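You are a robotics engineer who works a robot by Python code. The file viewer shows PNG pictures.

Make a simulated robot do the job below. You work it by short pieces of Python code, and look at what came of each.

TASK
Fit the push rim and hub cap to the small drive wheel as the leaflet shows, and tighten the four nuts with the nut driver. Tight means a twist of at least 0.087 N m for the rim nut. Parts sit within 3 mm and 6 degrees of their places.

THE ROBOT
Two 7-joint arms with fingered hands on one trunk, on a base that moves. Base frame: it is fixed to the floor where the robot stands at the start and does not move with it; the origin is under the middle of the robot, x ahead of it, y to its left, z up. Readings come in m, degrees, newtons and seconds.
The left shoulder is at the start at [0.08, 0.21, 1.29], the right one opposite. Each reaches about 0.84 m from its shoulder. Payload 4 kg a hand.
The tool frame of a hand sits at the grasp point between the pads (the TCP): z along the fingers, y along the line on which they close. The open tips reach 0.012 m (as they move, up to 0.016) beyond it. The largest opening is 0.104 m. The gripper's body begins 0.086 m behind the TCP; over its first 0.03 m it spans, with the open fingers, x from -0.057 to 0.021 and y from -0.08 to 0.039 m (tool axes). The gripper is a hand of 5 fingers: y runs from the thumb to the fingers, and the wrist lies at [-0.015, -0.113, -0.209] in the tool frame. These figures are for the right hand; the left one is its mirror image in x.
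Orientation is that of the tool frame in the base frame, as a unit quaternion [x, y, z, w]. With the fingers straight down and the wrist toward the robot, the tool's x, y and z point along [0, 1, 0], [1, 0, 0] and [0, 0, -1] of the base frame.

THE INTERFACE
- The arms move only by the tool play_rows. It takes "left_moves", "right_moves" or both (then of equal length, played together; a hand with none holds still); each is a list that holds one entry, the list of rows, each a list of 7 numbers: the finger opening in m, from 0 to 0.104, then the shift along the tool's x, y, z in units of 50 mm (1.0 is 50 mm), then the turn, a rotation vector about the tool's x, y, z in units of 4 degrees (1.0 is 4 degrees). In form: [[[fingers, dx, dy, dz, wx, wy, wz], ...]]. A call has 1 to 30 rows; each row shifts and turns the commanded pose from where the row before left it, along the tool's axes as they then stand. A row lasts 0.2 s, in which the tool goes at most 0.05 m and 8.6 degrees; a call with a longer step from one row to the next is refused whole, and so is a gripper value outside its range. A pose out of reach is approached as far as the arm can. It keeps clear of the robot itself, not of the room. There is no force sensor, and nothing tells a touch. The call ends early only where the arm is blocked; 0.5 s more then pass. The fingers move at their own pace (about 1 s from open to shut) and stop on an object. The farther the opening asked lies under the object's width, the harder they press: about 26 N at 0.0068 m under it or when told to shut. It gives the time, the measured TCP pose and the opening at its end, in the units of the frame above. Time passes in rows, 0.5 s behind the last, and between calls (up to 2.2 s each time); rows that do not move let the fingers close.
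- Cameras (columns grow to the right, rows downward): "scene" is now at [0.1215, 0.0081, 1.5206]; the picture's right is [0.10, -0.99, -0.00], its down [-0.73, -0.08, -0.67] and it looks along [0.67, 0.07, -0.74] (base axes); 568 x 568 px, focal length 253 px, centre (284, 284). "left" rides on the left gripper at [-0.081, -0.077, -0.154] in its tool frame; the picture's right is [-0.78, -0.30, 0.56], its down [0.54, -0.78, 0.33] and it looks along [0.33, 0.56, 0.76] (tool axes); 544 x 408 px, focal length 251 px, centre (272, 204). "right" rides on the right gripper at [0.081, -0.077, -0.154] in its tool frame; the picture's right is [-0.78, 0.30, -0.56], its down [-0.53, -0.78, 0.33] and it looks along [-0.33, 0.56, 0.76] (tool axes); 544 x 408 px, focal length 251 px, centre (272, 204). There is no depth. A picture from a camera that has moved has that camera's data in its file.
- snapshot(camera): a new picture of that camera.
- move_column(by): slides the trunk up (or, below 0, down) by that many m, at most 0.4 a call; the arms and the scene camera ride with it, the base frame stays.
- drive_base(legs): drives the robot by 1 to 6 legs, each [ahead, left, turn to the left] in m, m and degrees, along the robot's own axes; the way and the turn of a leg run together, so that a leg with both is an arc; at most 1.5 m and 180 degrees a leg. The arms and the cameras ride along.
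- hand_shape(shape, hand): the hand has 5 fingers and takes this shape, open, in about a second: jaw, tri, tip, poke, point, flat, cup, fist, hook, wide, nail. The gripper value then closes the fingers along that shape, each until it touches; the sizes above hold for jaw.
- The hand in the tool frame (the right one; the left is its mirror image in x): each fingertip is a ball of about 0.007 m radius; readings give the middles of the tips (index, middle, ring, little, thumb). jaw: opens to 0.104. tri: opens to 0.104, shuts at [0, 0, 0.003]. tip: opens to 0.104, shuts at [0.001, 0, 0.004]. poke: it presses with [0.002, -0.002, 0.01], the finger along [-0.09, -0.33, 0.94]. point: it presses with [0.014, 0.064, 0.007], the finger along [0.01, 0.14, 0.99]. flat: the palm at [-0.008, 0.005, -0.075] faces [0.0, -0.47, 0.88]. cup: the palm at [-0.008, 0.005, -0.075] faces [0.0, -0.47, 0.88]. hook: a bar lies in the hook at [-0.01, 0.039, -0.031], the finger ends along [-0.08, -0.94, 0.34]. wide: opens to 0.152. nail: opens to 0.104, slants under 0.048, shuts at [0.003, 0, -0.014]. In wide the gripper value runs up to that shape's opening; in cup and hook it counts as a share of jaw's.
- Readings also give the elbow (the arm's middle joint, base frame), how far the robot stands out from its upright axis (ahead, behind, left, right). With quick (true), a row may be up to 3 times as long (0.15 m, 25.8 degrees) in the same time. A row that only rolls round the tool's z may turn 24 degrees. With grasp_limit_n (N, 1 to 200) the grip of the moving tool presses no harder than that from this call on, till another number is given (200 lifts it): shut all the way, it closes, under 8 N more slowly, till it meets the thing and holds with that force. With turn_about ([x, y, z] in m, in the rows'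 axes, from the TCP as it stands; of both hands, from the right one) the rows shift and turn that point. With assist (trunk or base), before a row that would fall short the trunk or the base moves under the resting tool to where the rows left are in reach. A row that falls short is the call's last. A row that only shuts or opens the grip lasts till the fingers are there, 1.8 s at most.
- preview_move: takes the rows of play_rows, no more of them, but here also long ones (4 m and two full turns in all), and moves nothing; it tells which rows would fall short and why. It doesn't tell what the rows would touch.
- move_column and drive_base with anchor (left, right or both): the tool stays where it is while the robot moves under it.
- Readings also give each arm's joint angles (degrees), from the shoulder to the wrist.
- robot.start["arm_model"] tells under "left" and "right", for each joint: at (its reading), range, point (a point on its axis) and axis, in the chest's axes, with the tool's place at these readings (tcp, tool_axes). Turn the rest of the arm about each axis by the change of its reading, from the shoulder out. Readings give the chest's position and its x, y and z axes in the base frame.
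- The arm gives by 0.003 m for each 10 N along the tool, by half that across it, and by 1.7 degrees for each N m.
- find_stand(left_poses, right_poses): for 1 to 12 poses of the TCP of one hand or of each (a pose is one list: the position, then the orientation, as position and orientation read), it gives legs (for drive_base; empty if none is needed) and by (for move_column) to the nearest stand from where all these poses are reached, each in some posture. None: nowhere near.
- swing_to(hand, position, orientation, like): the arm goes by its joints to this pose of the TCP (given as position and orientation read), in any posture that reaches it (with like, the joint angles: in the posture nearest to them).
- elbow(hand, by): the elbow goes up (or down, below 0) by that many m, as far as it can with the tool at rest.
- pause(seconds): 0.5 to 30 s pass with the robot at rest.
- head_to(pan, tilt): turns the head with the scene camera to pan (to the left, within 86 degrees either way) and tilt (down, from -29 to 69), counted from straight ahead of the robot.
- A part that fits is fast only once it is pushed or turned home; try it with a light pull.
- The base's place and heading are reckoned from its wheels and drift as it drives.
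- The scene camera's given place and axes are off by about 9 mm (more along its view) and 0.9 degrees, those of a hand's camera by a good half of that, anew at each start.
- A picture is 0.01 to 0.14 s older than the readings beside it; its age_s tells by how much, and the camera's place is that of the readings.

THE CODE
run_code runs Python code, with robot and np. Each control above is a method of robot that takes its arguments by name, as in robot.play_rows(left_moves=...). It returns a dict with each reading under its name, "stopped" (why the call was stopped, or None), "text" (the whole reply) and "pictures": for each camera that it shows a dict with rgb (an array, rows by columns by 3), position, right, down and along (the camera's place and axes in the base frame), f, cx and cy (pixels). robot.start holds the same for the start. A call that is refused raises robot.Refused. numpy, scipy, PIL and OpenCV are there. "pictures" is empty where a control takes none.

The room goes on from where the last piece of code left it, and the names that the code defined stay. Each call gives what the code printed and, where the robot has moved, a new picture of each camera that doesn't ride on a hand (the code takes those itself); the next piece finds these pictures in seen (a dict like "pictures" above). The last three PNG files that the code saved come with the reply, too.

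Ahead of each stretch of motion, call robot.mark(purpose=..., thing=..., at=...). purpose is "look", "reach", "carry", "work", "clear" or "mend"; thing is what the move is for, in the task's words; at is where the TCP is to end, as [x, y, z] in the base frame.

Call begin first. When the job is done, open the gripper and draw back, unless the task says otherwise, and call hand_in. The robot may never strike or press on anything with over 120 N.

Request:
begin()

```text
The code runs in /workdir/runs/start0.
t: 0.0
left_position: [0.5217, 0.1501, 1.134]
left_orientation: [0.707, 0.707, -0.001, -0.001]
left_width: 0.1038
left_shape: jaw
left_fingertips: [[-0.0065, 0.0578, 0.0024], [0.0118, 0.0594, 0.0039], [0.0282, 0.0605, 0.0003], [0.0439, 0.0563, -0.0192], [0.0001, -0.0591, 0.0019]]
left_joint angles: [-5.6, 47.0, -2.7, 105.3, -3.2, -115.5, 5.8]
left_elbow: [0.2844, 0.1908, 1.0716]
right_position: [0.4671, -0.2769, 1.172]
right_orientation: [0.707, 0.707, 0.001, -0.001]
right_width: 0.1036
right_shape: jaw
right_fingertips: [[0.0055, 0.0585, 0.0028], [-0.0105, 0.0591, 0.0031], [-0.0286, 0.0584, 0.0006], [-0.043, 0.0567, -0.0188], [0.0003, -0.059, 0.0016]]
right_joint angles: [46.7, 59.6, -34.9, 113.2, 44.6, -115.4, 21.5]
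right_elbow: [0.2412, -0.3999, 1.125]
trunk travel left (down, up): [-0.665, 0.175]
robot x, y, heading: [0.0002, -0.0, 0.3]
stands out: [0.597, 0.27, 0.28, 0.474]
chest position: [0.0045, -0.0011, 1.2896]
chest axes: [[1.0, 0.0, -0.0027], [0.0, 1.0, 0.0007], [0.0027, -0.0007, 1.0]]
head pan, tilt: [6.0, 47.4]
at 0 s; pictures: scene
```

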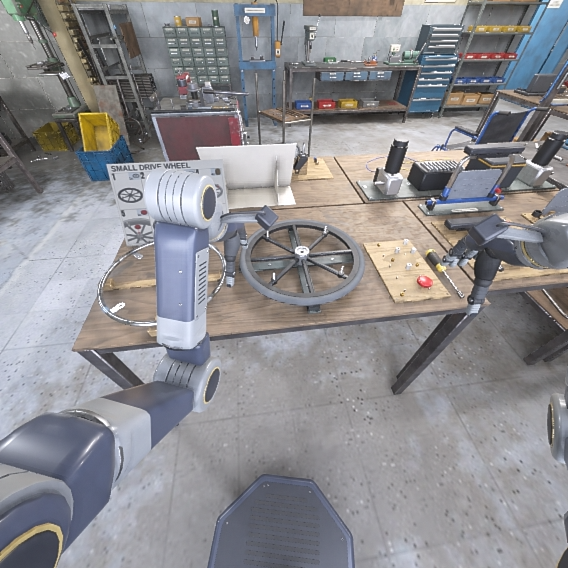

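```python
from PIL import Image
import cv2, json
print({k:(v if k not in('pictures','text') else None) for k,v in robot.start.items()})
def save(p,name,scale=1,box=None):
    im=Image.fromarray(p['rgb'])
    if box: im=im.crop(box)
    if scale!=1: im=im.resize((int(im.width*scale),int(im.height*scale)),Image.LANCZOS)
    im.save(name)
r=robot.snapshot(camera='left'); print(r['text']); pl=r['pictures']['left']
r=robot.snapshot(camera='right'); pr=r['pictures']['right']
r=robot.snapshot(camera='scene'); ps=r['pictures']['scene']
save(pl,'l.png',2);save(pr,'r.png',2);save(ps,'s.png',3,(70,130,500,370))
print({k:v for k,v in ps.items() if k!='rgb'})
print({k:v for k,v in pl.items() if k!='rgb'})
```

```text
{'stopped': None, 'text': None, 't': 0.0, 'left_position': [0.5217, 0.1501, 1.134], 'left_orientation': [0.707, 0.707, -0.001, -0.001], 'left_width': 0.1038, 'left_shape': 'jaw', 'left_fingertips': [[-0.0065, 0.0578, 0.0024], [0.0118, 0.0594, 0.0039], [0.0282, 0.0605, 0.0003], [0.0439, 0.0563, -0.0192], [0.0001, -0.0591, 0.0019]], 'left_joint angles': [-5.6, 47.0, -2.7, 105.3, -3.2, -115.5, 5.8], 'left_elbow': [0.2844, 0.1908, 1.0716], 'right_position': [0.4671, -0.2769, 1.172], 'right_orientation': [0.707, 0.707, 0.001, -0.001], 'right_width': 0.1036, 'right_shape': 'jaw', 'right_fingertips': [[0.0055, 0.0585, 0.0028], [-0.0105, 0.0591, 0.0031], [-0.0286, 0.0584, 0.0006], [-0.043, 0.0567, -0.0188], [0.0003, -0.059, 0.0016]], 'right_joint angles': [46.7, 59.6, -34.9, 113.2, 44.6, -115.4, 21.5], 'right_elbow': [0.2412, -0.3999, 1.125], 'trunk travel left (down, up)': [-0.665, 0.175], 'robot x, y, heading': [0.0002, -0.0, 0.3], 'stands out': [0.597, 0.27, 0.28, 0.474], 'chest position': [0.0045, -0.0011, 1.2896], 'chest axes': [[1.0, 0.0, -0.0027], [0.0, 1.0, 0.0007], [0.0027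, -0.0007, 1.0]], 'head pan, tilt': [6.0, 47.4], 'pictures': None, 'arm_model': {'left': {'at': [-5.62, 47.01, -2.72, 105.28, -3.22, -115.46, 5.78], 'range': [[-107.0, 107.0], [-66.0, 124.0], [-147.0, 147.0], [2.0, 147.0], [-164.0, 164.0], [-115.0, 115.0], [-172.0, 172.0]], 'point': [[0.0764, 0.2109, 0.0702], [0.0765, 0.2109, 0.0002], [0.1422, 0.2044, -0.061], [0.2821, 0.1915, -0.2184], [0.3081, 0.1848, -0.1242], [0.401, 0.1664, 0.0566], [0.4433, 0.1664, 0.0008]], 'axis': [[-0.0027, 0.0007, 1.0], [-0.0979, -0.9952, 0.0004], [-0.7298, 0.0721, 0.6799], [-0.1299, -0.9909, -0.0344], [-0.4551, 0.0904, -0.8858], [-0.0802, -0.995, -0.0603], [-0.6051, 0.0005, 0.7962]], 'slides': [False, False, False, False, False, False, False], 'tcp': [0.5153, 0.1513, -0.1522], 'tool_axes': [[0.0, 1.0, -0.0006], [1.0, 0.0, 0.0041], [0.0041, -0.0006, -1.0]]}, 'right': {'at': [46.71, 59.62, -34.92, 113.2, 44.6, -115.43, 21.52], 'range': [[-107.0, 107.0], [-66.0, 124.0], [-147.0, 147.0], [2.0, 147.0], [-164.0, 164.0], [-115.0, 115.0], [-172.0, 172.0]], 'point': [[0.0764, -0.2091, 0.0704], [0.0765, -0.2091, 0.0004], [0.1299, -0.2657, -0.0449], [0.2404, -0.3994, -0.1649], [0.2633, -0.3568, -0.0796], [0.3467, -0.2892, 0.0939], [0.3891, -0.2892, 0.0382]], 'axis': [[0.0027, -0.0007, -1.0], [-0.7278, -0.6857, -0.0015], [0.5929, -0.6283, -0.5037], [-0.3996, -0.7726, 0.4933], [0.409, 0.3314, 0.8503], [0.2916, -0.9303, 0.2223], [0.6053, -0.0005, -0.796]], 'slides': [False, False, False, False, False, False, False], 'tcp': [0.4611, -0.2743, -0.1148], 'tool_axes': [[0.0004, 1.0, -0.0003], [1.0, -0.0004, 0.0043], [0.0043, -0.0003, -1.0]]}}}
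taken
{'position': array([0.1215, 0.0081, 1.5206]), 'right': array([ 0.1042, -0.9946, -0.001 ]), 'down': array([-0.7343, -0.0763, -0.6745]), 'along': array([ 0.6708,  0.071 , -0.7382]), 'f': 253.3, 'cx': 284.0, 'cy': 284.0, 'age_s': 0.046}
{'position': array([0.4439, 0.0686, 1.2907]), 'right': array([-0.2956, -0.776 , -0.5573]), 'down': array([-0.7774,  0.5345, -0.332 ]), 'along': array([ 0.5553,  0.3351, -0.7611]), 'f': 250.9, 'cx': 272.0, 'cy': 204.0, 'age_s': 0.045}
at 0 s; pictures: l.png, r.png, s.png
```

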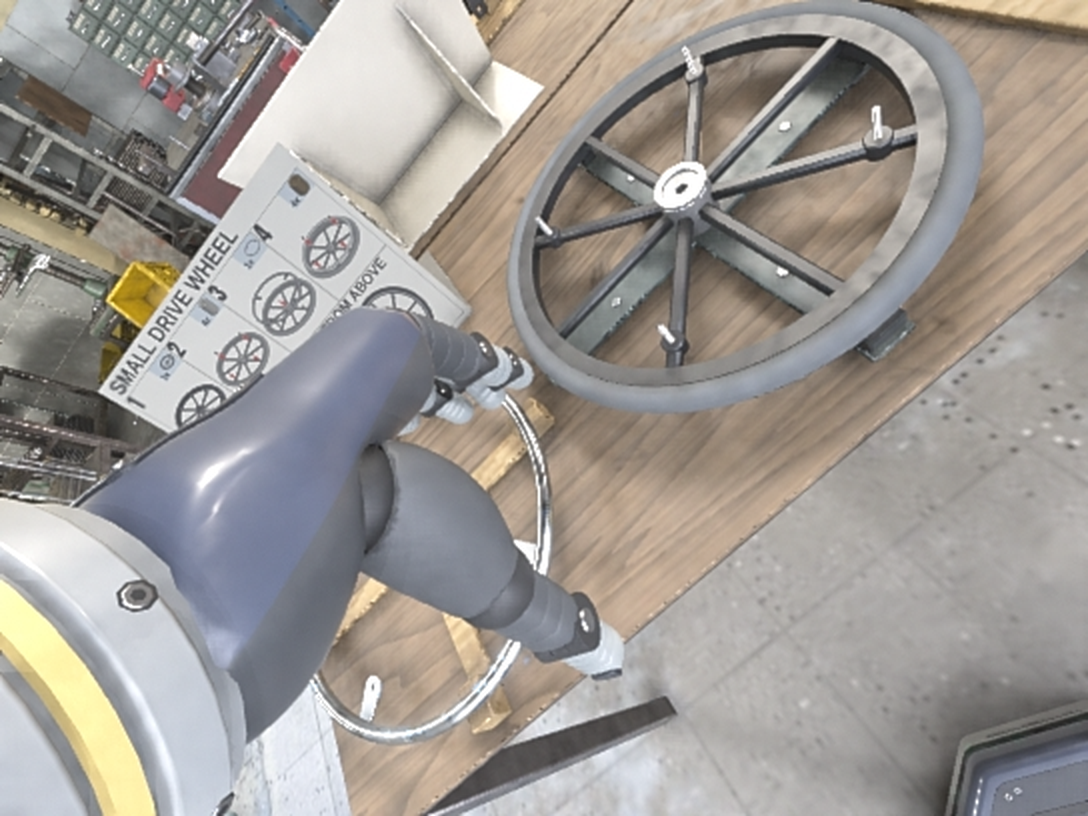

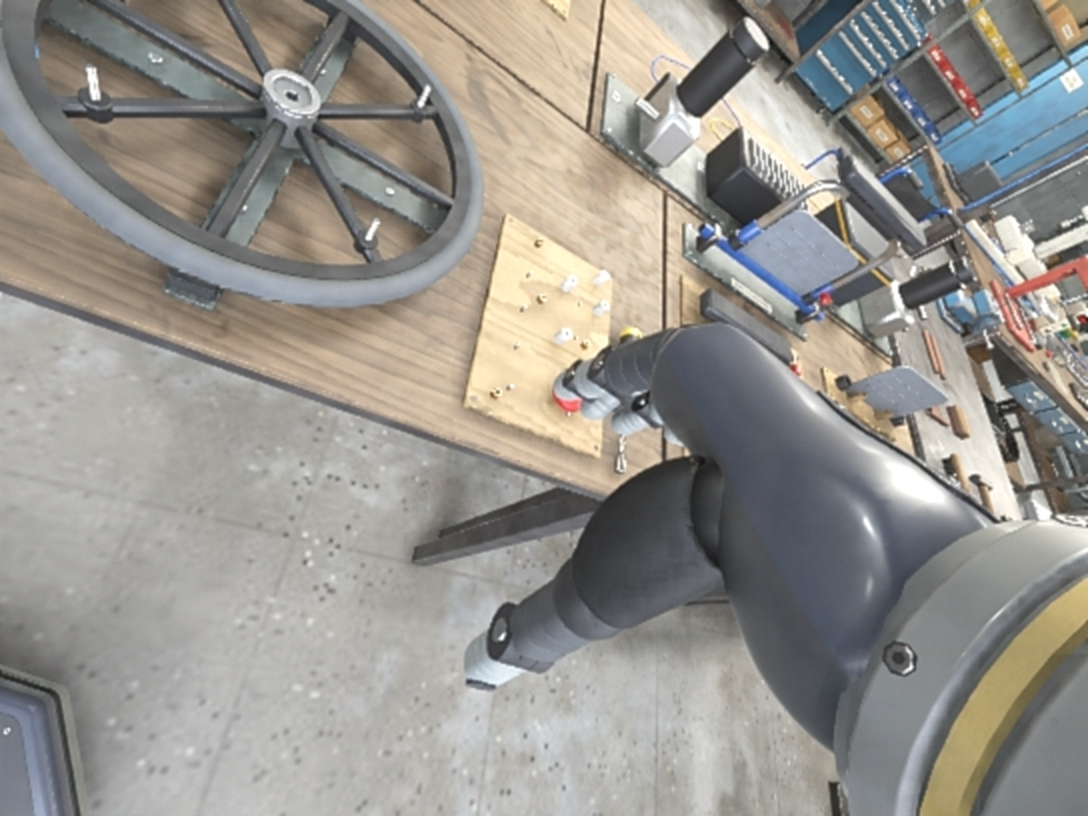

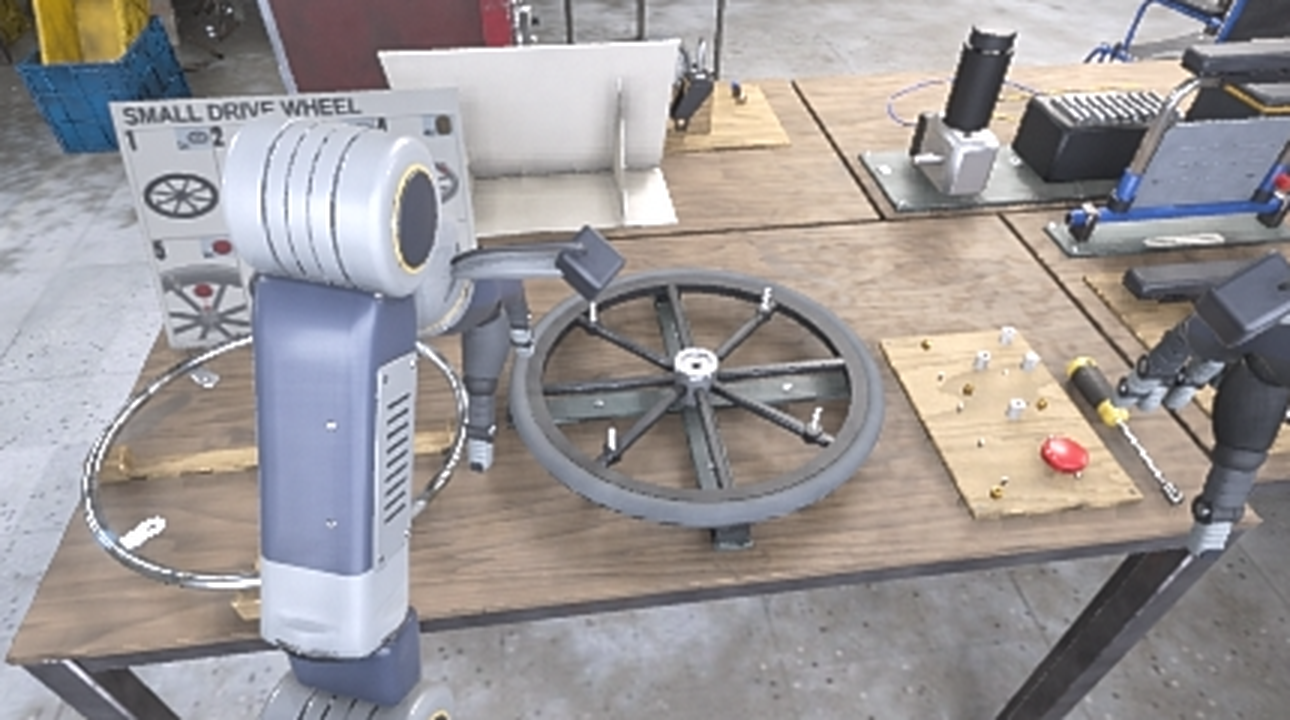

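```python
save(pl,'l.png',6,(40,60,250,230));save(pr,'r.png',8,(220,95,340,250));save(ps,'s.png',8,(350,225,480,315))
print({k:v for k,v in pr.items() if k!='rgb'})
print([m for m in dir(robot) if not m.startswith('_')])
import inspect
for m in dir(robot):
    if not m.startswith('_') and callable(getattr(robot,m)):
        try: print(m,inspect.signature(getattr(robot,m)))
        except Exception as e: print(m,e)
```

```text
{'position': array([ 0.3915, -0.1946,  1.3251]), 'right': array([ 0.2965, -0.7775,  0.5547]), 'down': array([-0.7775, -0.5338, -0.3326]), 'along': array([ 0.5547, -0.3326, -0.7627]), 'f': 250.9, 'cx': 272.0, 'cy': 204.0, 'age_s': 0.027}
['Refused', 'start']
Refused no signature found for builtin type <class '__main__.Refused'>
at 0 s; pictures: l.png, r.png, s.png
```

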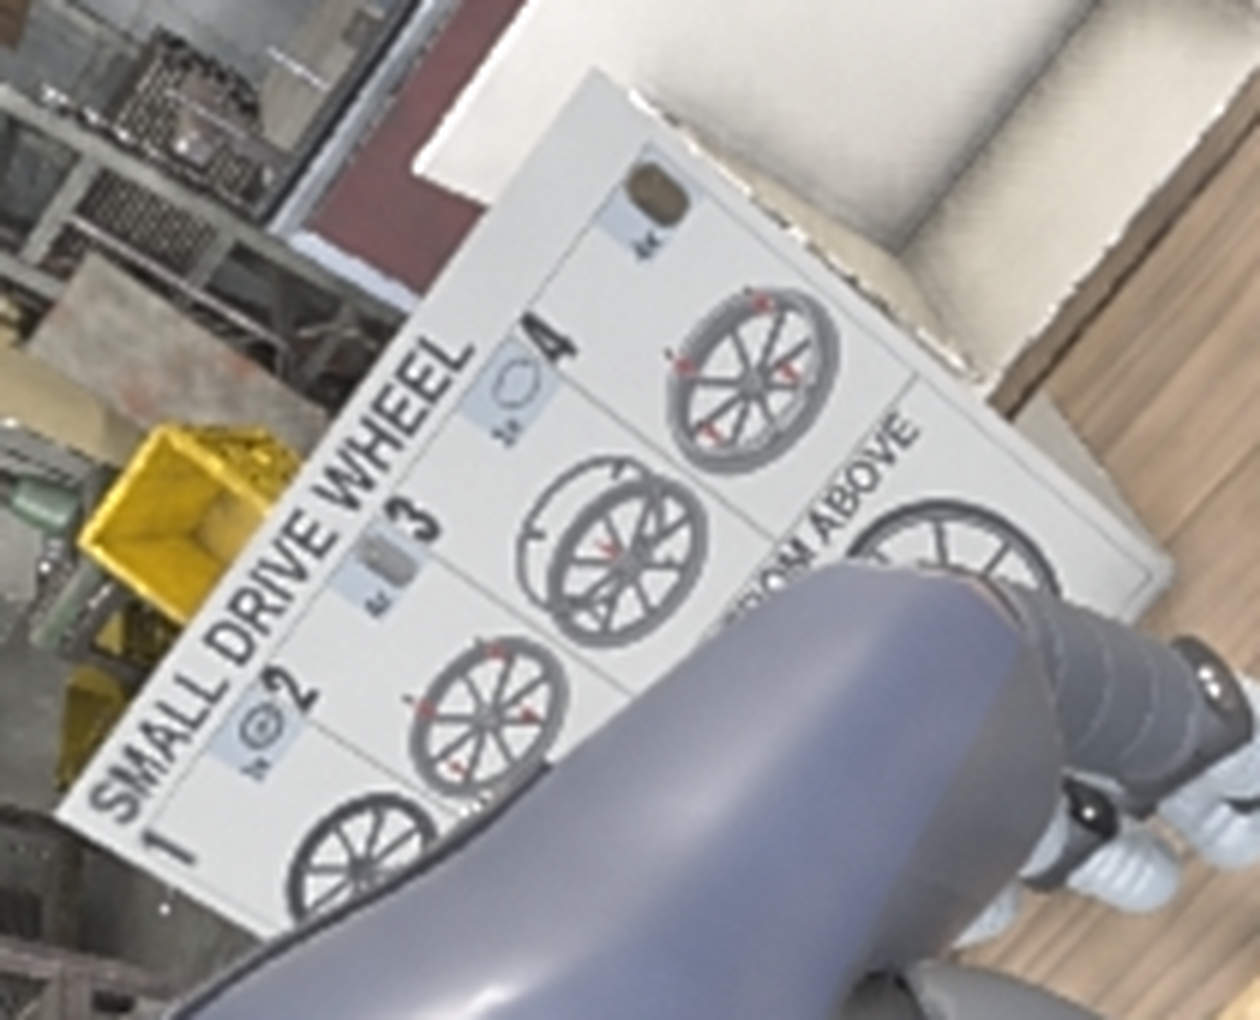

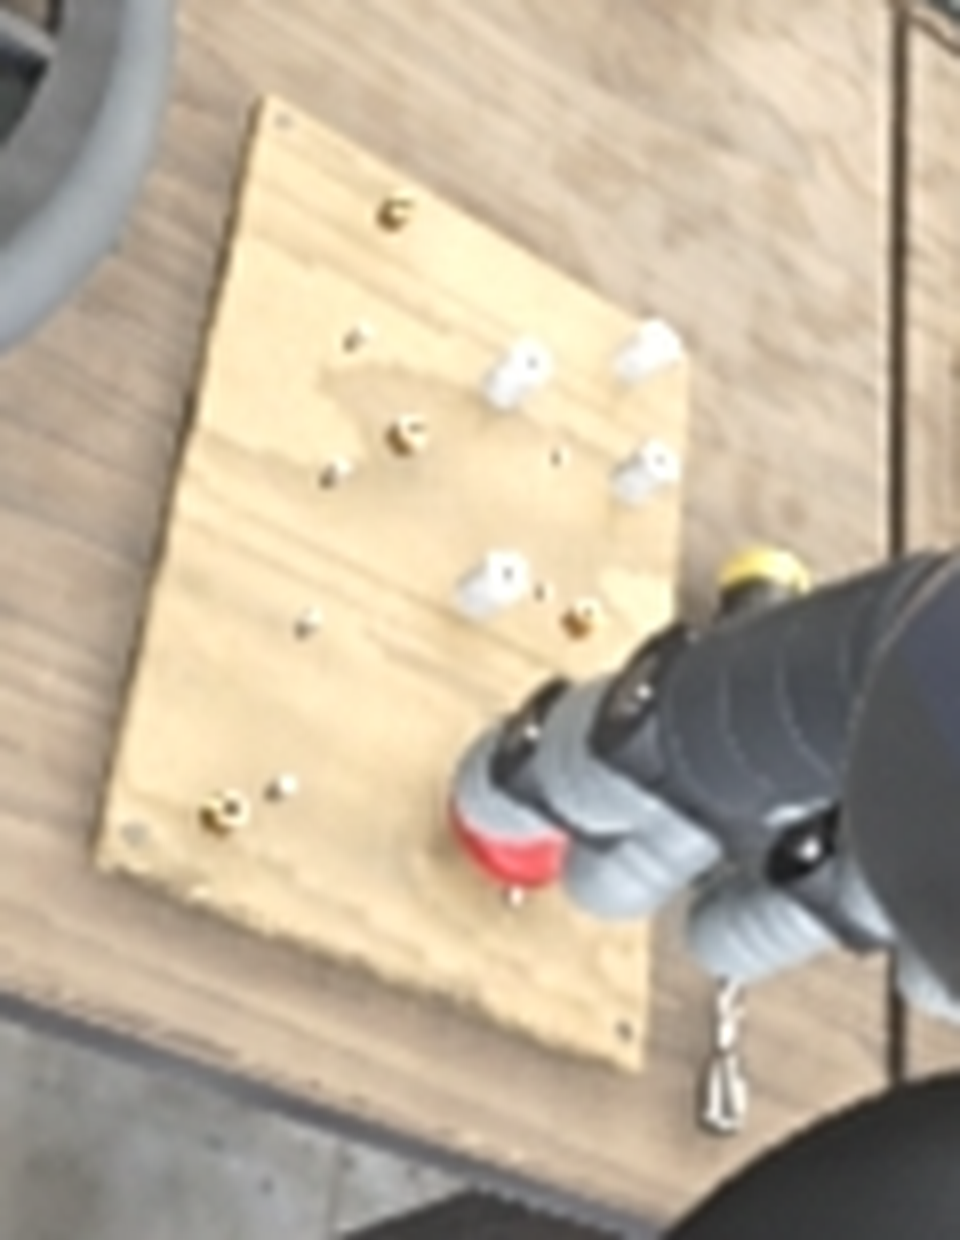

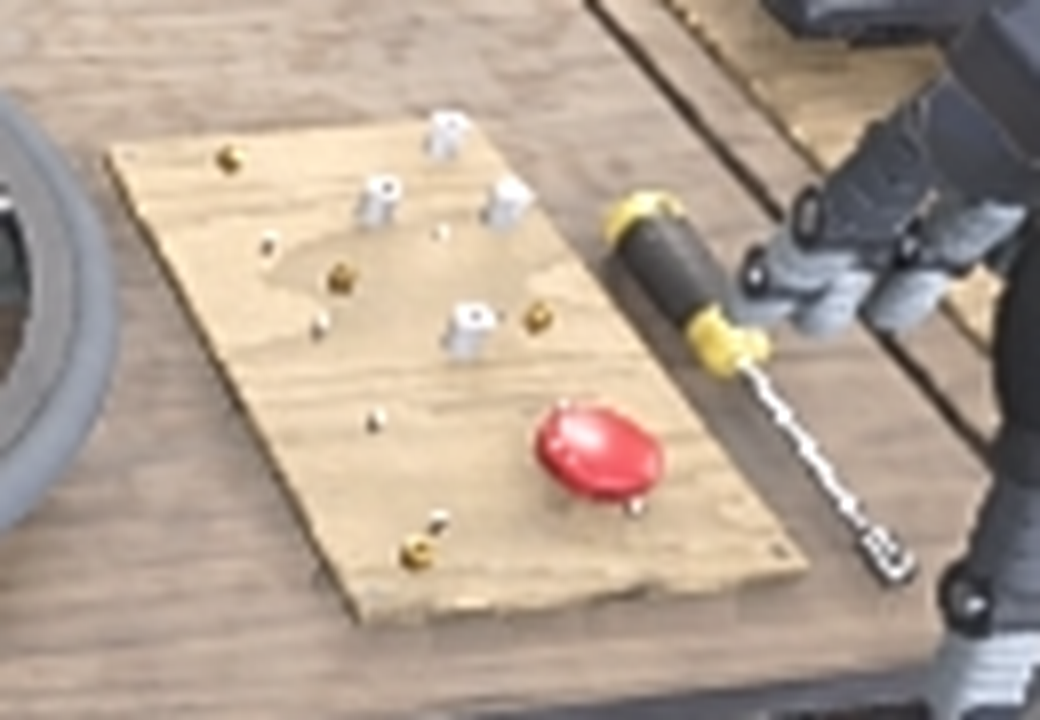

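```python
from scipy.spatial.transform import Rotation as Rot
from scipy.optimize import least_squares
np.set_printoptions(precision=4,suppress=True,linewidth=150)
def ray(p,u,v):
    d=p['along']+p['right']*(u-p['cx'])/p['f']+p['down']*(v-p['cy'])/p['f']
    return p['position'],d/np.linalg.norm(d)
def proj(p,X):
    d=np.asarray(X,float)-p['position']
    z=d@p['along']
    return np.stack([p['cx']+p['f']*(d@p['right'])/z,p['cy']+p['f']*(d@p['down'])/z],-1)
def onz(p,u,v,z):
    o,d=ray(p,u,v); return o+d*(z-o[2])/d[2]
def tri(obs):
    A=np.zeros((3,3));b=np.zeros(3)
    for p,u,v in obs:
        o,d=ray(p,u,v);M=np.eye(3)-np.outer(d,d);A+=M;b+=M@o
    X=np.linalg.solve(A,b)
    return X,[np.round(proj(p,X)-[u,v],1) for p,u,v in obs]
ps0,pl0,pr0=ps,pl,pr
S=lambda x,y:(ps,350+x/8,225+y/8)
Rr=lambda x,y:(pr,220+x/8,95+y/8)
for n,a,b in [('cornerTL',(108,150),(265,97)),('BL',(362,620),(100,865)),('BR',(808,568),(642,1072)),('nut1',(229,158),(395,212)),('nut2',(340,279),(405,435)),('nut3',(538,318),(580,618)),('nut4',(415,553),(224,812)),('sp1',(385,187),(530,362)),('sp2',(455,122),(660,340)),('sp3',(512,190),(657,461)),('sp4',(476,315),(507,573)),('sock',(900,575),(718,1125))]:
    print(n,tri([S(*a),Rr(*b)]))
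S3=lambda x,y:(ps,70+x/3,130+y/3)
print('hub',tri([S3(697,364),(pl,682/2,188/2),(pr,292/2,95/2)]))
print('stud near left',tri([S3(611,429),(pl,661/2,326/2),(pr,90/2,68/2)]))
print('stud near right',tri([S3(819,410),(pl,876/2,108/2),(pr,377/2,222/2)]))
print('stud far right',tri([S3(768,289),(pl,686/2,48/2),(pr,430/2,88/2)]))
print('stud far left',tri([S3(593,303),(pl,537/2,218/2)]))
save(ps,'s.png',8,(230,210,375,320));save(pl,'l.png',4,(245,0,500,215));save(pr,'r.png',4,(0,0,250,160))
```

```text
cornerTL (array([ 1.0201, -0.2447,  0.8219]), [array([0.1, 1.3]), array([ 0.9, -1.8])])
BL (array([ 0.6759, -0.3067,  0.8577]), [array([0.9, 0.8]), array([-0.4, -1.8])])
BR (array([ 0.6866, -0.4659,  0.902 ]), [array([0.7, 0.1]), array([-0.5, -0.6])])
nut1 (array([ 1.0118, -0.3069,  0.827 ]), [array([0.2, 1.5]), array([ 0.9, -2.1])])
nut2 (array([ 0.896 , -0.3391,  0.8484]), [array([0.6, 1.4]), array([ 0.5, -2.2])])
nut3 (array([ 0.843 , -0.409 ,  0.8806]), [array([0.9, 1.1]), array([ 0. , -1.9])])
nut4 (array([ 0.7048, -0.3294,  0.8699]), [array([0.8, 0.7]), array([-0.3, -1.5])])
sp1 (array([ 0.9576, -0.3688,  0.8572]), [array([0.3, 1.6]), array([ 0.8, -2.2])])
sp2 (array([ 1.0232, -0.4184,  0.8515]), [array([0.1, 1.5]), array([ 1. , -1.9])])
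sp3 (array([ 0.9402, -0.4218,  0.8738]), [array([0.6, 1.7]), array([ 0.7, -2.4])])
sp4 (array([ 0.8297, -0.3748,  0.8908]), [array([0.8, 1.3]), array([ 0.1, -2.2])])
sock (array([ 0.6808, -0.4931,  0.9089]), [array([-0., -0.]), array([0.1, 0. ])])
hub (array([0.8646, 0.0127, 0.8903]), [array([1. , 0.9]), array([-0.4,  1.9]), array([ 0.7, -3. ])])
stud near left (array([0.7233, 0.1028, 0.9069]), [array([1.3, 0.7]), array([-1.2,  1.9]), array([ 0.5, -2.4])])
stud near right (array([ 0.7722, -0.1305,  0.9133]), [array([0.7, 0.7]), array([0.8, 2.8]), array([ 1.1, -3.2])])
stud far right (array([ 1.0112, -0.0769,  0.9088]), [array([1.2, 0.8]), array([0.2, 3.4]), array([ 1.1, -3.8])])
stud far left (array([0.5801, 0.0922, 1.1882]), [array([ 0.3, -0.9]), array([1.3, 3. ])])
at 0 s; pictures: s.png, l.png, r.png
```

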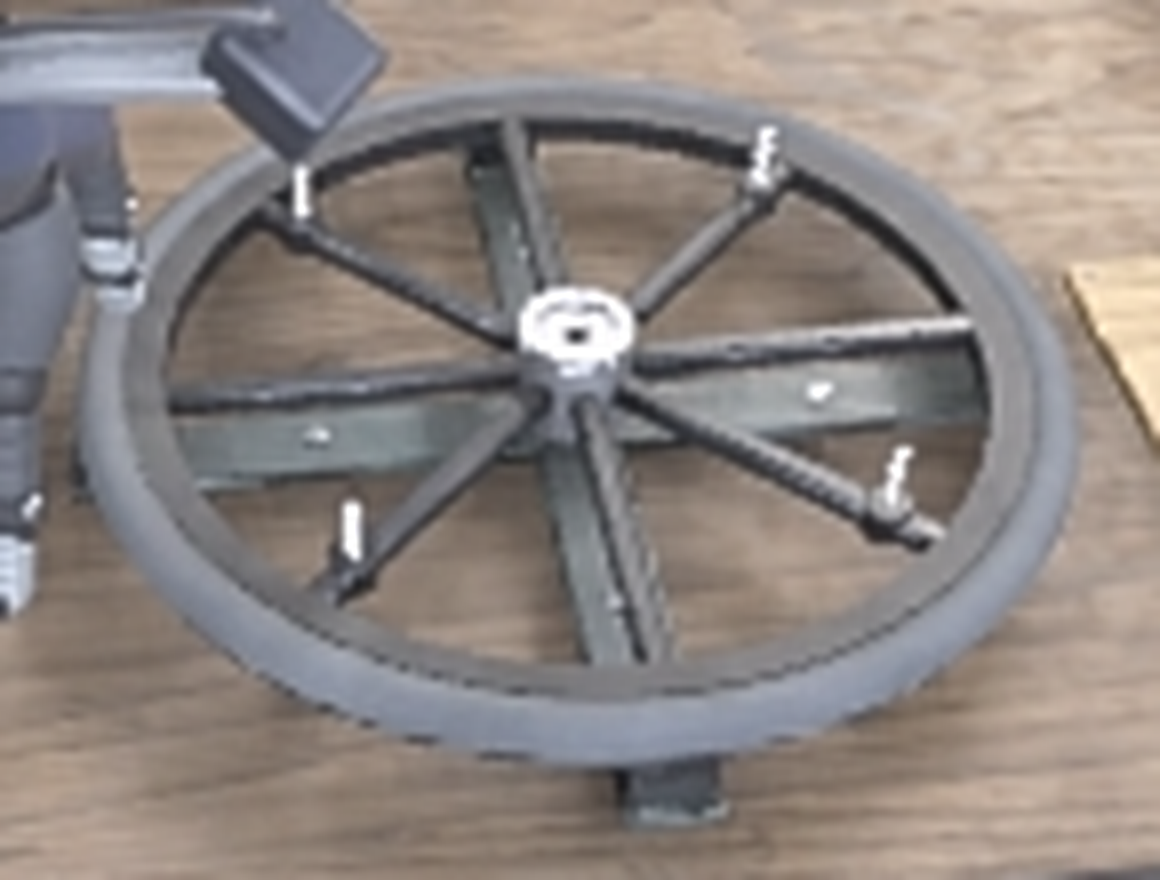

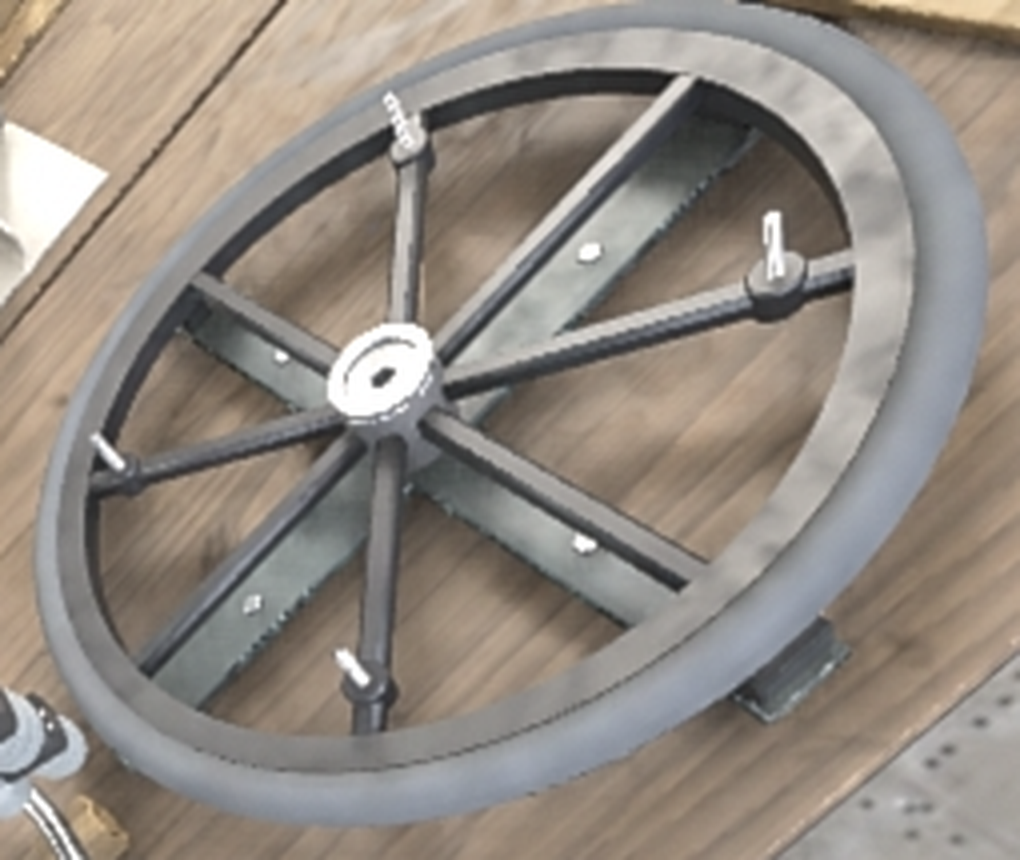

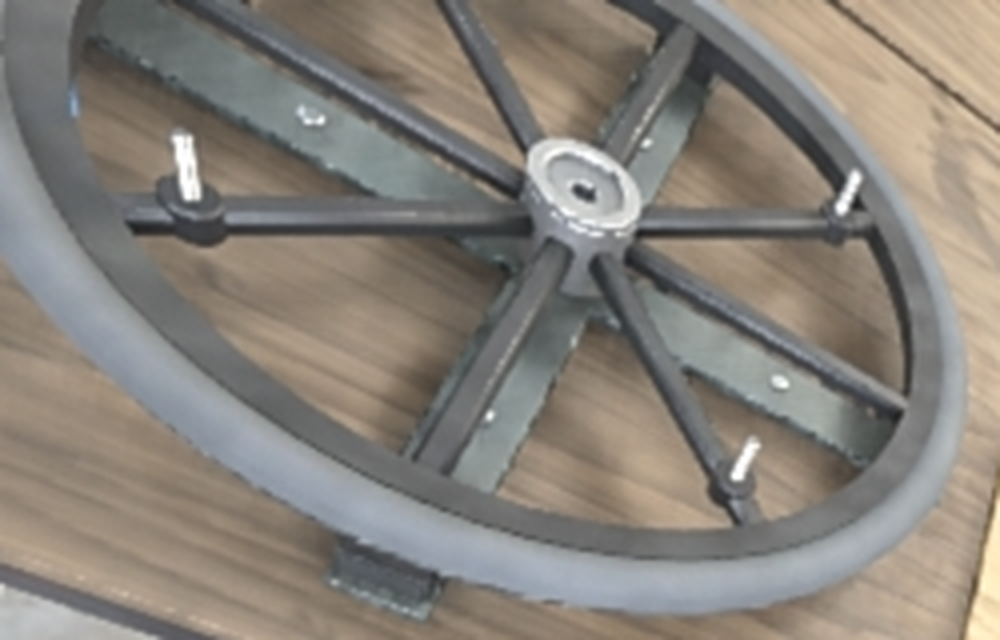

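```python
AM=robot.start['arm_model']
def fk(hand,q):
    m=AM[hand];R=np.eye(3);t=np.zeros(3);pts=[]
    for i in range(7):
        a=np.array(m['axis'][i]);a=a/np.linalg.norm(a);p=np.array(m['point'][i])
        pts.append(R@p+t)
        Ri=Rot.from_rotvec(a*np.radians(q[i]-m['at'][i])).as_matrix()
        t=R@(p-Ri@p)+t;R=R@Ri
    return R@np.array(m['tcp'])+t,R@np.array(m['tool_axes']).T,np.array(pts)
def ik(hand,P,Rm,chest,q0=None,margin=3):
    m=AM[hand];rg=np.array(m['range']);q0=np.array(m['at'] if q0 is None else q0,float)
    lo,hi=rg[:,0]+margin,rg[:,1]-margin
    q0=np.clip(q0,lo+.1,hi-.1)
    def f(q):
        p,R,_=fk(hand,q)
        return np.r_[(p+chest-P)*1000,Rot.from_matrix(R@Rm.T).as_rotvec()*300,(q-q0)*0.003]
    s=least_squares(f,q0,bounds=(lo,hi),max_nfev=60)
    return s.x,np.linalg.norm(s.fun[:6])
R0=np.array([[0,1,0],[1,0,0],[0,0,-1.]])
def Rz(a): return Rot.from_euler('z',a,degrees=True).as_matrix()
def Rx(a): return Rot.from_euler('x',a,degrees=True).as_matrix()
def Ry(a): return Rot.from_euler('y',a,degrees=True).as_matrix()
for z in (0.80,0.82,0.84):
    print(z,'edge',onz(ps,73,349,z),onz(ps,300,326,z),onz(ps,450,309,z),'board',[onz(*S(*a),z+.006)[:2] for a in[(108,150),(362,620),(808,568),(478,118)]])
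print('leaflet TL',tri([S3(108,103),(pl,40+58/6,60+818/6)]),'TR',tri([S3(457,88),(pl,40+595/6,60+68/6)]))
print('leaflet bottom',onz(*S3(170,348),0.82),onz(pl,40+1170/6,60+575/6,.82))
for a in [(86,490),(215,583),(463,400),(160,378),(410,512)]: print(onz(*S3(*a),0.85))
print('tab',onz(*S3(158,523),.85),onz(*S3(210,381),.85))
print('driver',onz(*S(635,205),.835),onz(*S(900,575),.825))
```

```text
0.8 edge [0.4346 0.7045 0.8   ] [0.5925 0.0043 0.8   ] [ 0.7179 -0.5183  0.8   ] board [array([ 1.0499, -0.2511]), array([ 0.7228, -0.3288]), array([ 0.7748, -0.5373]), array([ 1.1008, -0.4632])]
0.82 edge [0.4259 0.6852 0.82  ] [0.5794 0.0044 0.82  ] [ 0.7014 -0.5037  0.82  ] board [array([ 1.0239, -0.2439]), array([ 0.7059, -0.3193]), array([ 0.7565, -0.5221]), array([ 1.0734, -0.45  ])]
0.84 edge [0.4172 0.6659 0.84  ] [0.5663 0.0045 0.84  ] [ 0.6848 -0.4891  0.84  ] board [array([ 0.9979, -0.2366]), array([ 0.6891, -0.3099]), array([ 0.7382, -0.5068]), array([ 1.0459, -0.4368])]
leaflet TL (array([1.0706, 0.8183, 1.0994]), [array([-0. ,  0.1]), array([-0.1, -0.1])]) TR (array([1.1565, 0.3656, 1.1049]), [array([ 0.6, -0.4]), array([-0.2,  1.2])])
leaflet bottom [0.91  0.779 0.82 ] [1.0163 0.334  0.82  ]
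[0.6207 0.7082 0.85  ]
[0.5146 0.4983 0.85  ]
[0.8149 0.314  0.85  ]
[0.8152 0.7265 0.85  ]
[0.6278 0.325  0.85  ]
tab [0.5835 0.5996 0.85  ] [0.8164 0.6574 0.85  ]
driver [ 0.9943 -0.5086  0.835 ] [ 0.7575 -0.5621  0.825 ]
at 0 s; pictures: none, as the robot has not moved
```

```python
def uv(p): return (Rz(-13)@np.array(p,float))
pts={'sp_far':uv([1.05,-.43,.84]),'nut_near':uv([.73,-.35,.83]),'drv':uv([.95,-.52,.84]),'sNL':uv([.723,.103,.92]),'sNR':uv([.772,-.13,.92]),'sFR':uv([1.011,-.077,.92]),'sFL':uv([.96,.156,.92])}
print(pts)
def yawrange(hand,P,chest,yaws=range(-120,121,20)):
    out=[]
    for y in yaws:
        best=99
        for q0 in ([0,40,0,80,0,-80,0],[30,40,-40,80,40,-80,20]):
            q0=np.array(q0,float)
            if hand=='left': q0=q0.copy()
            q,e=ik(hand,P,Rz(y)@R0,chest,q0);best=min(best,e)
            if e<1:break
        if best<1: out.append(y)
    return out
for (bu,bv,h) in [(0.33,-0.15,-0.05),(0.33,-0.25,-0.05)]:
    print(bu,bv,h)
    ch=np.array([bu+.0045,bv,1.29+h])
    for k,P in pts.items(): print(' ',k,yawrange('right',P,ch))
    print('  rimR',yawrange('right',np.array([.816,.12,.85]),ch),'rimL',yawrange('left',np.array([.816,.55,.85]),ch))
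```

```text
{'sp_far': array([ 0.9264, -0.6552,  0.84  ]), 'nut_near': array([ 0.6326, -0.5052,  0.83  ]), 'drv': array([ 0.8087, -0.7204,  0.84  ]), 'sNL': array([ 0.7276, -0.0623,  0.92  ]), 'sNR': array([ 0.723 , -0.3003,  0.92  ]), 'sFR': array([ 0.9678, -0.3025,  0.92  ]), 'sFL': array([ 0.9705, -0.064 ,  0.92  ])}
0.33 -0.15 -0.05
  sp_far [-100, -80, -60, -40, -20, 0, 20]
  nut_near [-100, -80, -60, -40, -20, 0, 20, 40, 60, 80, 100, 120]
  drv [-120, -100, -80, -60, -40, -20, 0, 20, 40]
  sNL [-120, -100, -80, -60, -40, -20, 0, 20, 40, 60, 80, 100, 120]
  sNR [-120, -100, -80, -60, -40, -20, 0, 20, 40, 60, 80, 100, 120]
  sFR [-100, -80, -60, -40, -20, 0, 20, 40, 60, 80]
  sFL [-40, -20, 0, 20, 40, 60, 80]
  rimR [0, 20, 40, 60, 80] rimL [20, 40, 60, 80, 100]
0.33 -0.25 -0.05
  sp_far [-120, -100, -80, -60, -40, -20, 0, 20, 40, 60]
  nut_near [-120, -100, -80, -60, -40, -20, 0, 20, 40, 60, 80, 100, 120]
  drv [-120, -100, -80, -60, -40, -20, 0, 20, 40, 60, 80]
  sNL [-80, -60, -40, -20, 0, 20, 40, 60, 80, 100, 120]
  sNR [-120, -100, -80, -60, -40, -20, 0, 20, 40, 60, 80, 100, 120]
  sFR [-80, -60, -40, -20, 0, 20, 40, 60, 80]
  sFL [0, 20, 40]
  rimR [] rimL []
at 0 s; pictures: none, as the robot has not moved
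```

```python
ST={'r':robot.start}
LOG=[]
def upd(r):
    if 'right_position' in r: ST['r']=r
    if r.get('stopped'): print('STOPPED:',r['stopped'])
    return r
def pose(hand):
    r=ST['r'];return np.array(r[hand+'_position'],float),Rot.from_quat(r[hand+'_orientation']).as_matrix()
W={'left':0.104,'right':0.104}
def dense(P0,Rm0,w0,wps,vmax=0.04,wmax=7.5,nmin=1):
    """wps: list of dict(P,R,w,v,n); gives poses per row"""
    out=[];P,R,w=P0,Rm0,w0
    for wp in wps:
        P1=np.array(wp.get('P',P),float);R1=wp.get('R',R);w1=wp.get('w',w)
        rv=Rot.from_matrix(R.T@R1).as_rotvec()
        n=wp.get('n') or max(nmin,int(np.ceil(max(np.linalg.norm(P1-P)/wp.get('v',vmax),np.degrees(np.linalg.norm(rv))/wp.get('wv',wmax))-1e-9)))
        for k in range(1,n+1):
            s=k/n
            out.append((P+(P1-P)*s,R@Rot.from_rotvec(rv*s).as_matrix(),w1 if wp.get('wnow',True) else w+(w1-w)*s))
        P,R,w=P1,R1,w1
    return out
def torows(P,R,seq):
    rows=[]
    for P1,R1,w in seq:
        d=R.T@(P1-P)/0.05;rv=np.degrees(Rot.from_matrix(R.T@R1).as_rotvec())/4
        rows.append([float(w)]+[float(x) for x in d]+[float(x) for x in rv]);P,R=P1,R1
    return rows
def show(hand):
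    P,R=pose(hand);e=Rot.from_matrix(R@R0.T).as_euler('xyz',degrees=True)
    print(hand,'t',ST['r']['t'],'P',P,'rpy',np.round(e,2),'w',ST['r'][hand+'_width'],'q',ST['r'][hand+'_joint angles'])
def go(hand,wps,preview=False,quiet=False,**kw):
    P,R=pose(hand);seq=dense(P,R,W[hand],wps);rows=torows(P,R,seq)
    if preview:
        r=robot.preview_move(**{hand+'_moves':[rows]});print(len(rows),r['text']);return r
    for i in range(0,len(rows),30):
        r=upd(robot.play_rows(**{hand+'_moves':[rows[i:i+30]]},**kw))
        if r.get('stopped'): break
    W[hand]=seq[-1][2]
    if not quiet: show(hand)
    return r
PICS=[]
def snap(cam,tag=''):
    r=robot.snapshot(camera=cam);p=r['pictures'][cam];p=dict(p);p['cam']=cam;p['tag']=tag;p['id']=len(PICS)
    if cam!='scene': p['P'],p['R']=pose(cam)
    p['state']={k:v for k,v in ST['r'].items() if k not in('pictures','text')}
    PICS.append(p);return p
wp=[dict(P=[0.34,0.50,1.10],R=Rz(30)@R0)]
go('left',wp,preview=True)
robot.mark(purpose='look',thing='leaflet',at=[0.34,0.50,1.10])
r=go('left',wp);print(r['text'])
a=snap('scene');b=snap('left')
save(a,'s.png',6,(90,145,250,345));save(b,'l.png',2)
```

```text
10 every row is in reach
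left fingertips at the last pose, as now bent (base frame): [[0.392, 0.524, 1.098], [0.384, 0.539, 1.097], [0.376, 0.555, 1.101], [0.366, 0.566, 1.12], [0.287, 0.471, 1.099]]
left t 2.7 P [0.3387 0.4996 1.1025] rpy [-0.16  0.04 30.1 ] w 0.1038 q [5.4, 71.5, 71.3, 114.7, -41.2, -106.2, -71.0]
t: 2.7
left_position: [0.3387, 0.4996, 1.1025]
left_orientation: [0.499, 0.866, -0.001, 0.001]
left_width: 0.1038
left_shape: jaw
left_fingertips: [[-0.0065, 0.0578, 0.0024], [0.0118, 0.0594, 0.0039], [0.0282, 0.0605, 0.0003], [0.0439, 0.0563, -0.0192], [0.0001, -0.0591, 0.0019]]
left_joint angles: [5.4, 71.5, 71.3, 114.7, -41.2, -106.2, -71.0]
left_elbow: [0.3641, 0.2187, 1.1852]
right_position: [0.4679, -0.2751, 1.1732]
right_orientation: [0.707, 0.707, 0.001, -0.001]
right_width: 0.1036
right_shape: jaw
right_fingertips: [[0.0055, 0.0585, 0.0028], [-0.0105, 0.0591, 0.0031], [-0.0286, 0.0584, 0.0006], [-0.043, 0.0567, -0.0188], [0.0003, -0.059, 0.0016]]
right_joint angles: [46.4, 60.2, -34.6, 112.9, 44.9, -115.7, 21.7]
right_elbow: [0.2455, -0.4009, 1.1227]
left joints allow a turn about the tool's z of: [110.0, -220.0]
trunk travel left (down, up): [-0.665, 0.175]
robot x, y, heading: [0.0002, -0.0, 0.3]
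stands out: [0.544, 0.27, 0.576, 0.473]
chest position: [0.004, 0.0002, 1.2872]
chest axes: [[1.0, 0.0, -0.0024], [0.0, 1.0, -0.0005], [0.0024, 0.0005, 1.0]]
head pan, tilt: [6.0, 47.4]
at 3 s; pictures: scene, s.png, l.png
```

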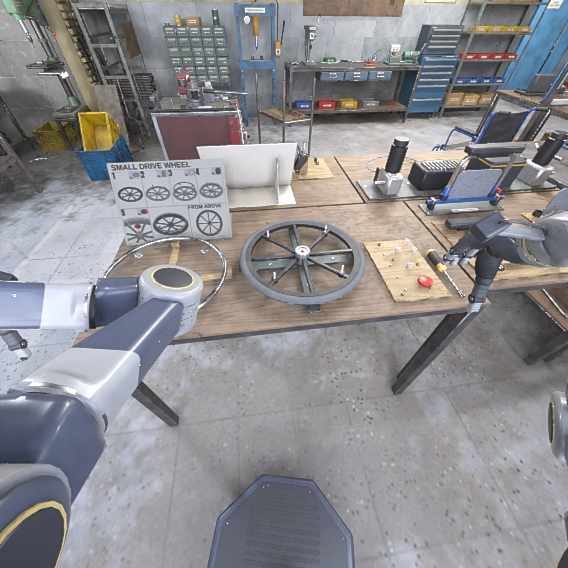

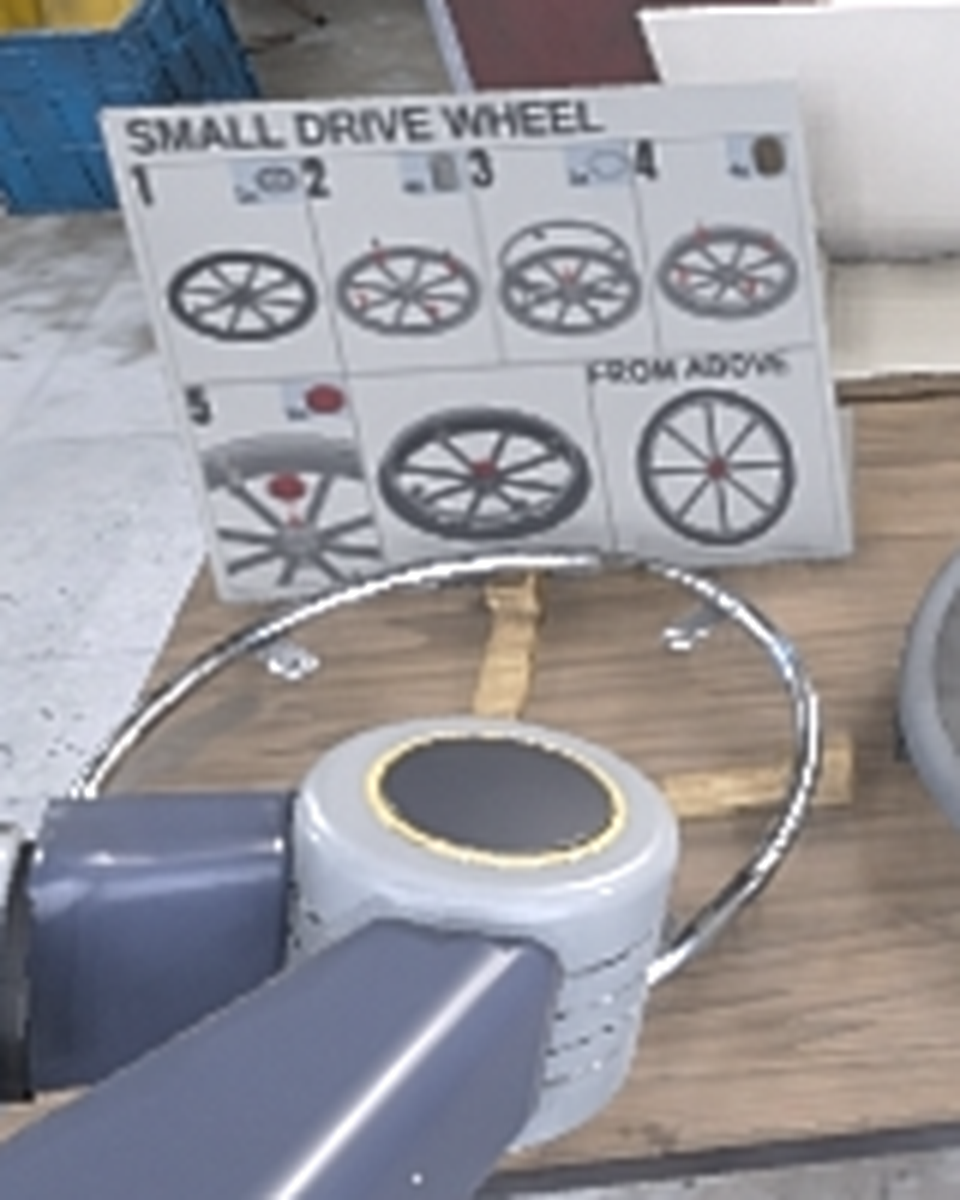

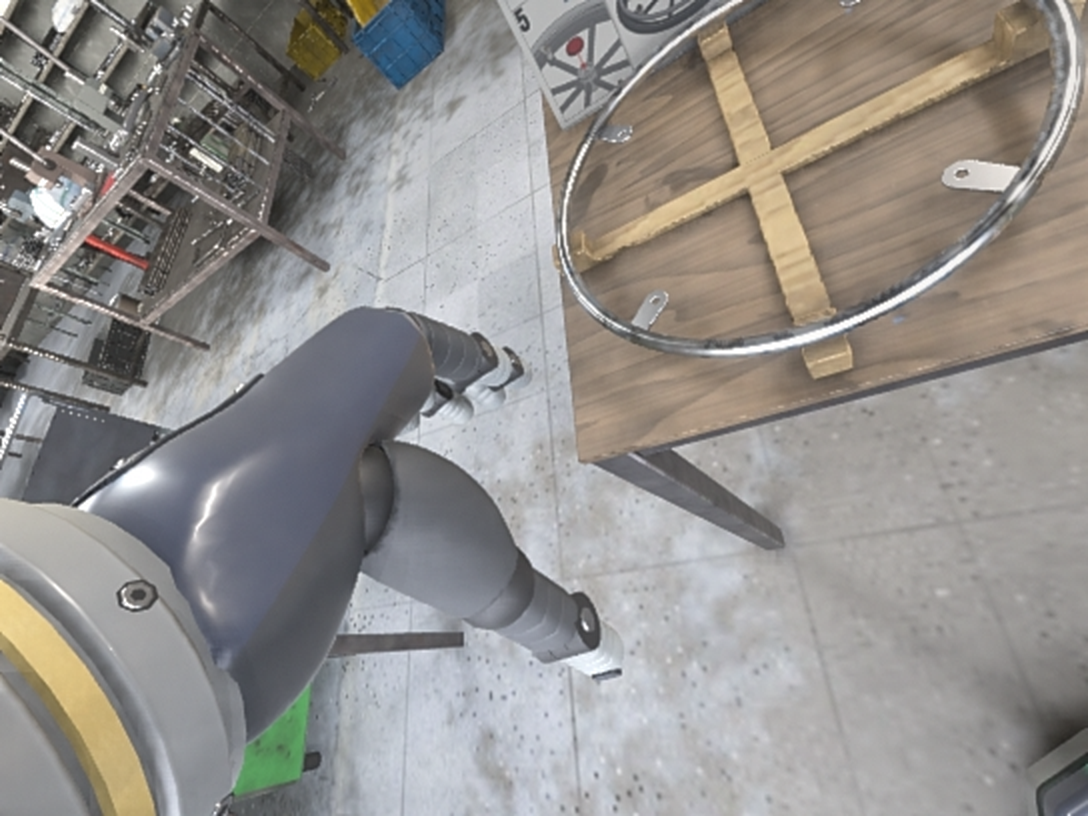

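```python
robot.mark(purpose='reach',thing='spacers',at=[0.92,-0.23,1.17])
r=upd(robot.drive_base(legs=[[0.385,-0.107,12.9]]));print(r['text'])
a=snap('scene');b=snap('left');c=snap('right')
save(a,'s.png',2);save(b,'l.png',2);save(c,'r.png',2)
```

```text
t: 6.0
left_position: [0.604, 0.5021, 1.1005]
left_orientation: [0.398, 0.918, 0.0, -0.002]
left_width: 0.1038
left_shape: jaw
left_fingertips: [[-0.0065, 0.0578, 0.0024], [0.0118, 0.0594, 0.0039], [0.0282, 0.0605, 0.0003], [0.0439, 0.0563, -0.0192], [0.0001, -0.0591, 0.0019]]
left_joint angles: [5.0, 71.2, 71.2, 114.8, -41.0, -105.9, -70.7]
left_elbow: [0.688, 0.2322, 1.1844]
right_position: [0.9034, -0.2234, 1.1728]
right_orientation: [0.622, 0.783, -0.001, -0.002]
right_width: 0.1036
right_shape: jaw
right_fingertips: [[0.0055, 0.0585, 0.0028], [-0.0105, 0.0591, 0.0031], [-0.0286, 0.0584, 0.0006], [-0.043, 0.0567, -0.0188], [0.0003, -0.059, 0.0016]]
right_joint angles: [46.4, 60.2, -34.7, 112.8, 44.9, -115.7, 21.7]
right_elbow: [0.7148, -0.3972, 1.1275]
trunk travel left (down, up): [-0.662, 0.178]
robot x, y, heading: [0.3868, -0.0626, 13.0]
stands out: [0.545, 0.27, 0.575, 0.474]
chest position: [0.3889, -0.06, 1.2884]
chest axes: [[0.974, 0.2266, -0.0032], [-0.2266, 0.974, 0.0002], [0.0032, 0.0005, 1.0]]
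head pan, tilt: [6.0, 47.4]
at 6 s; pictures: scene, s.png, l.png, r.png
```

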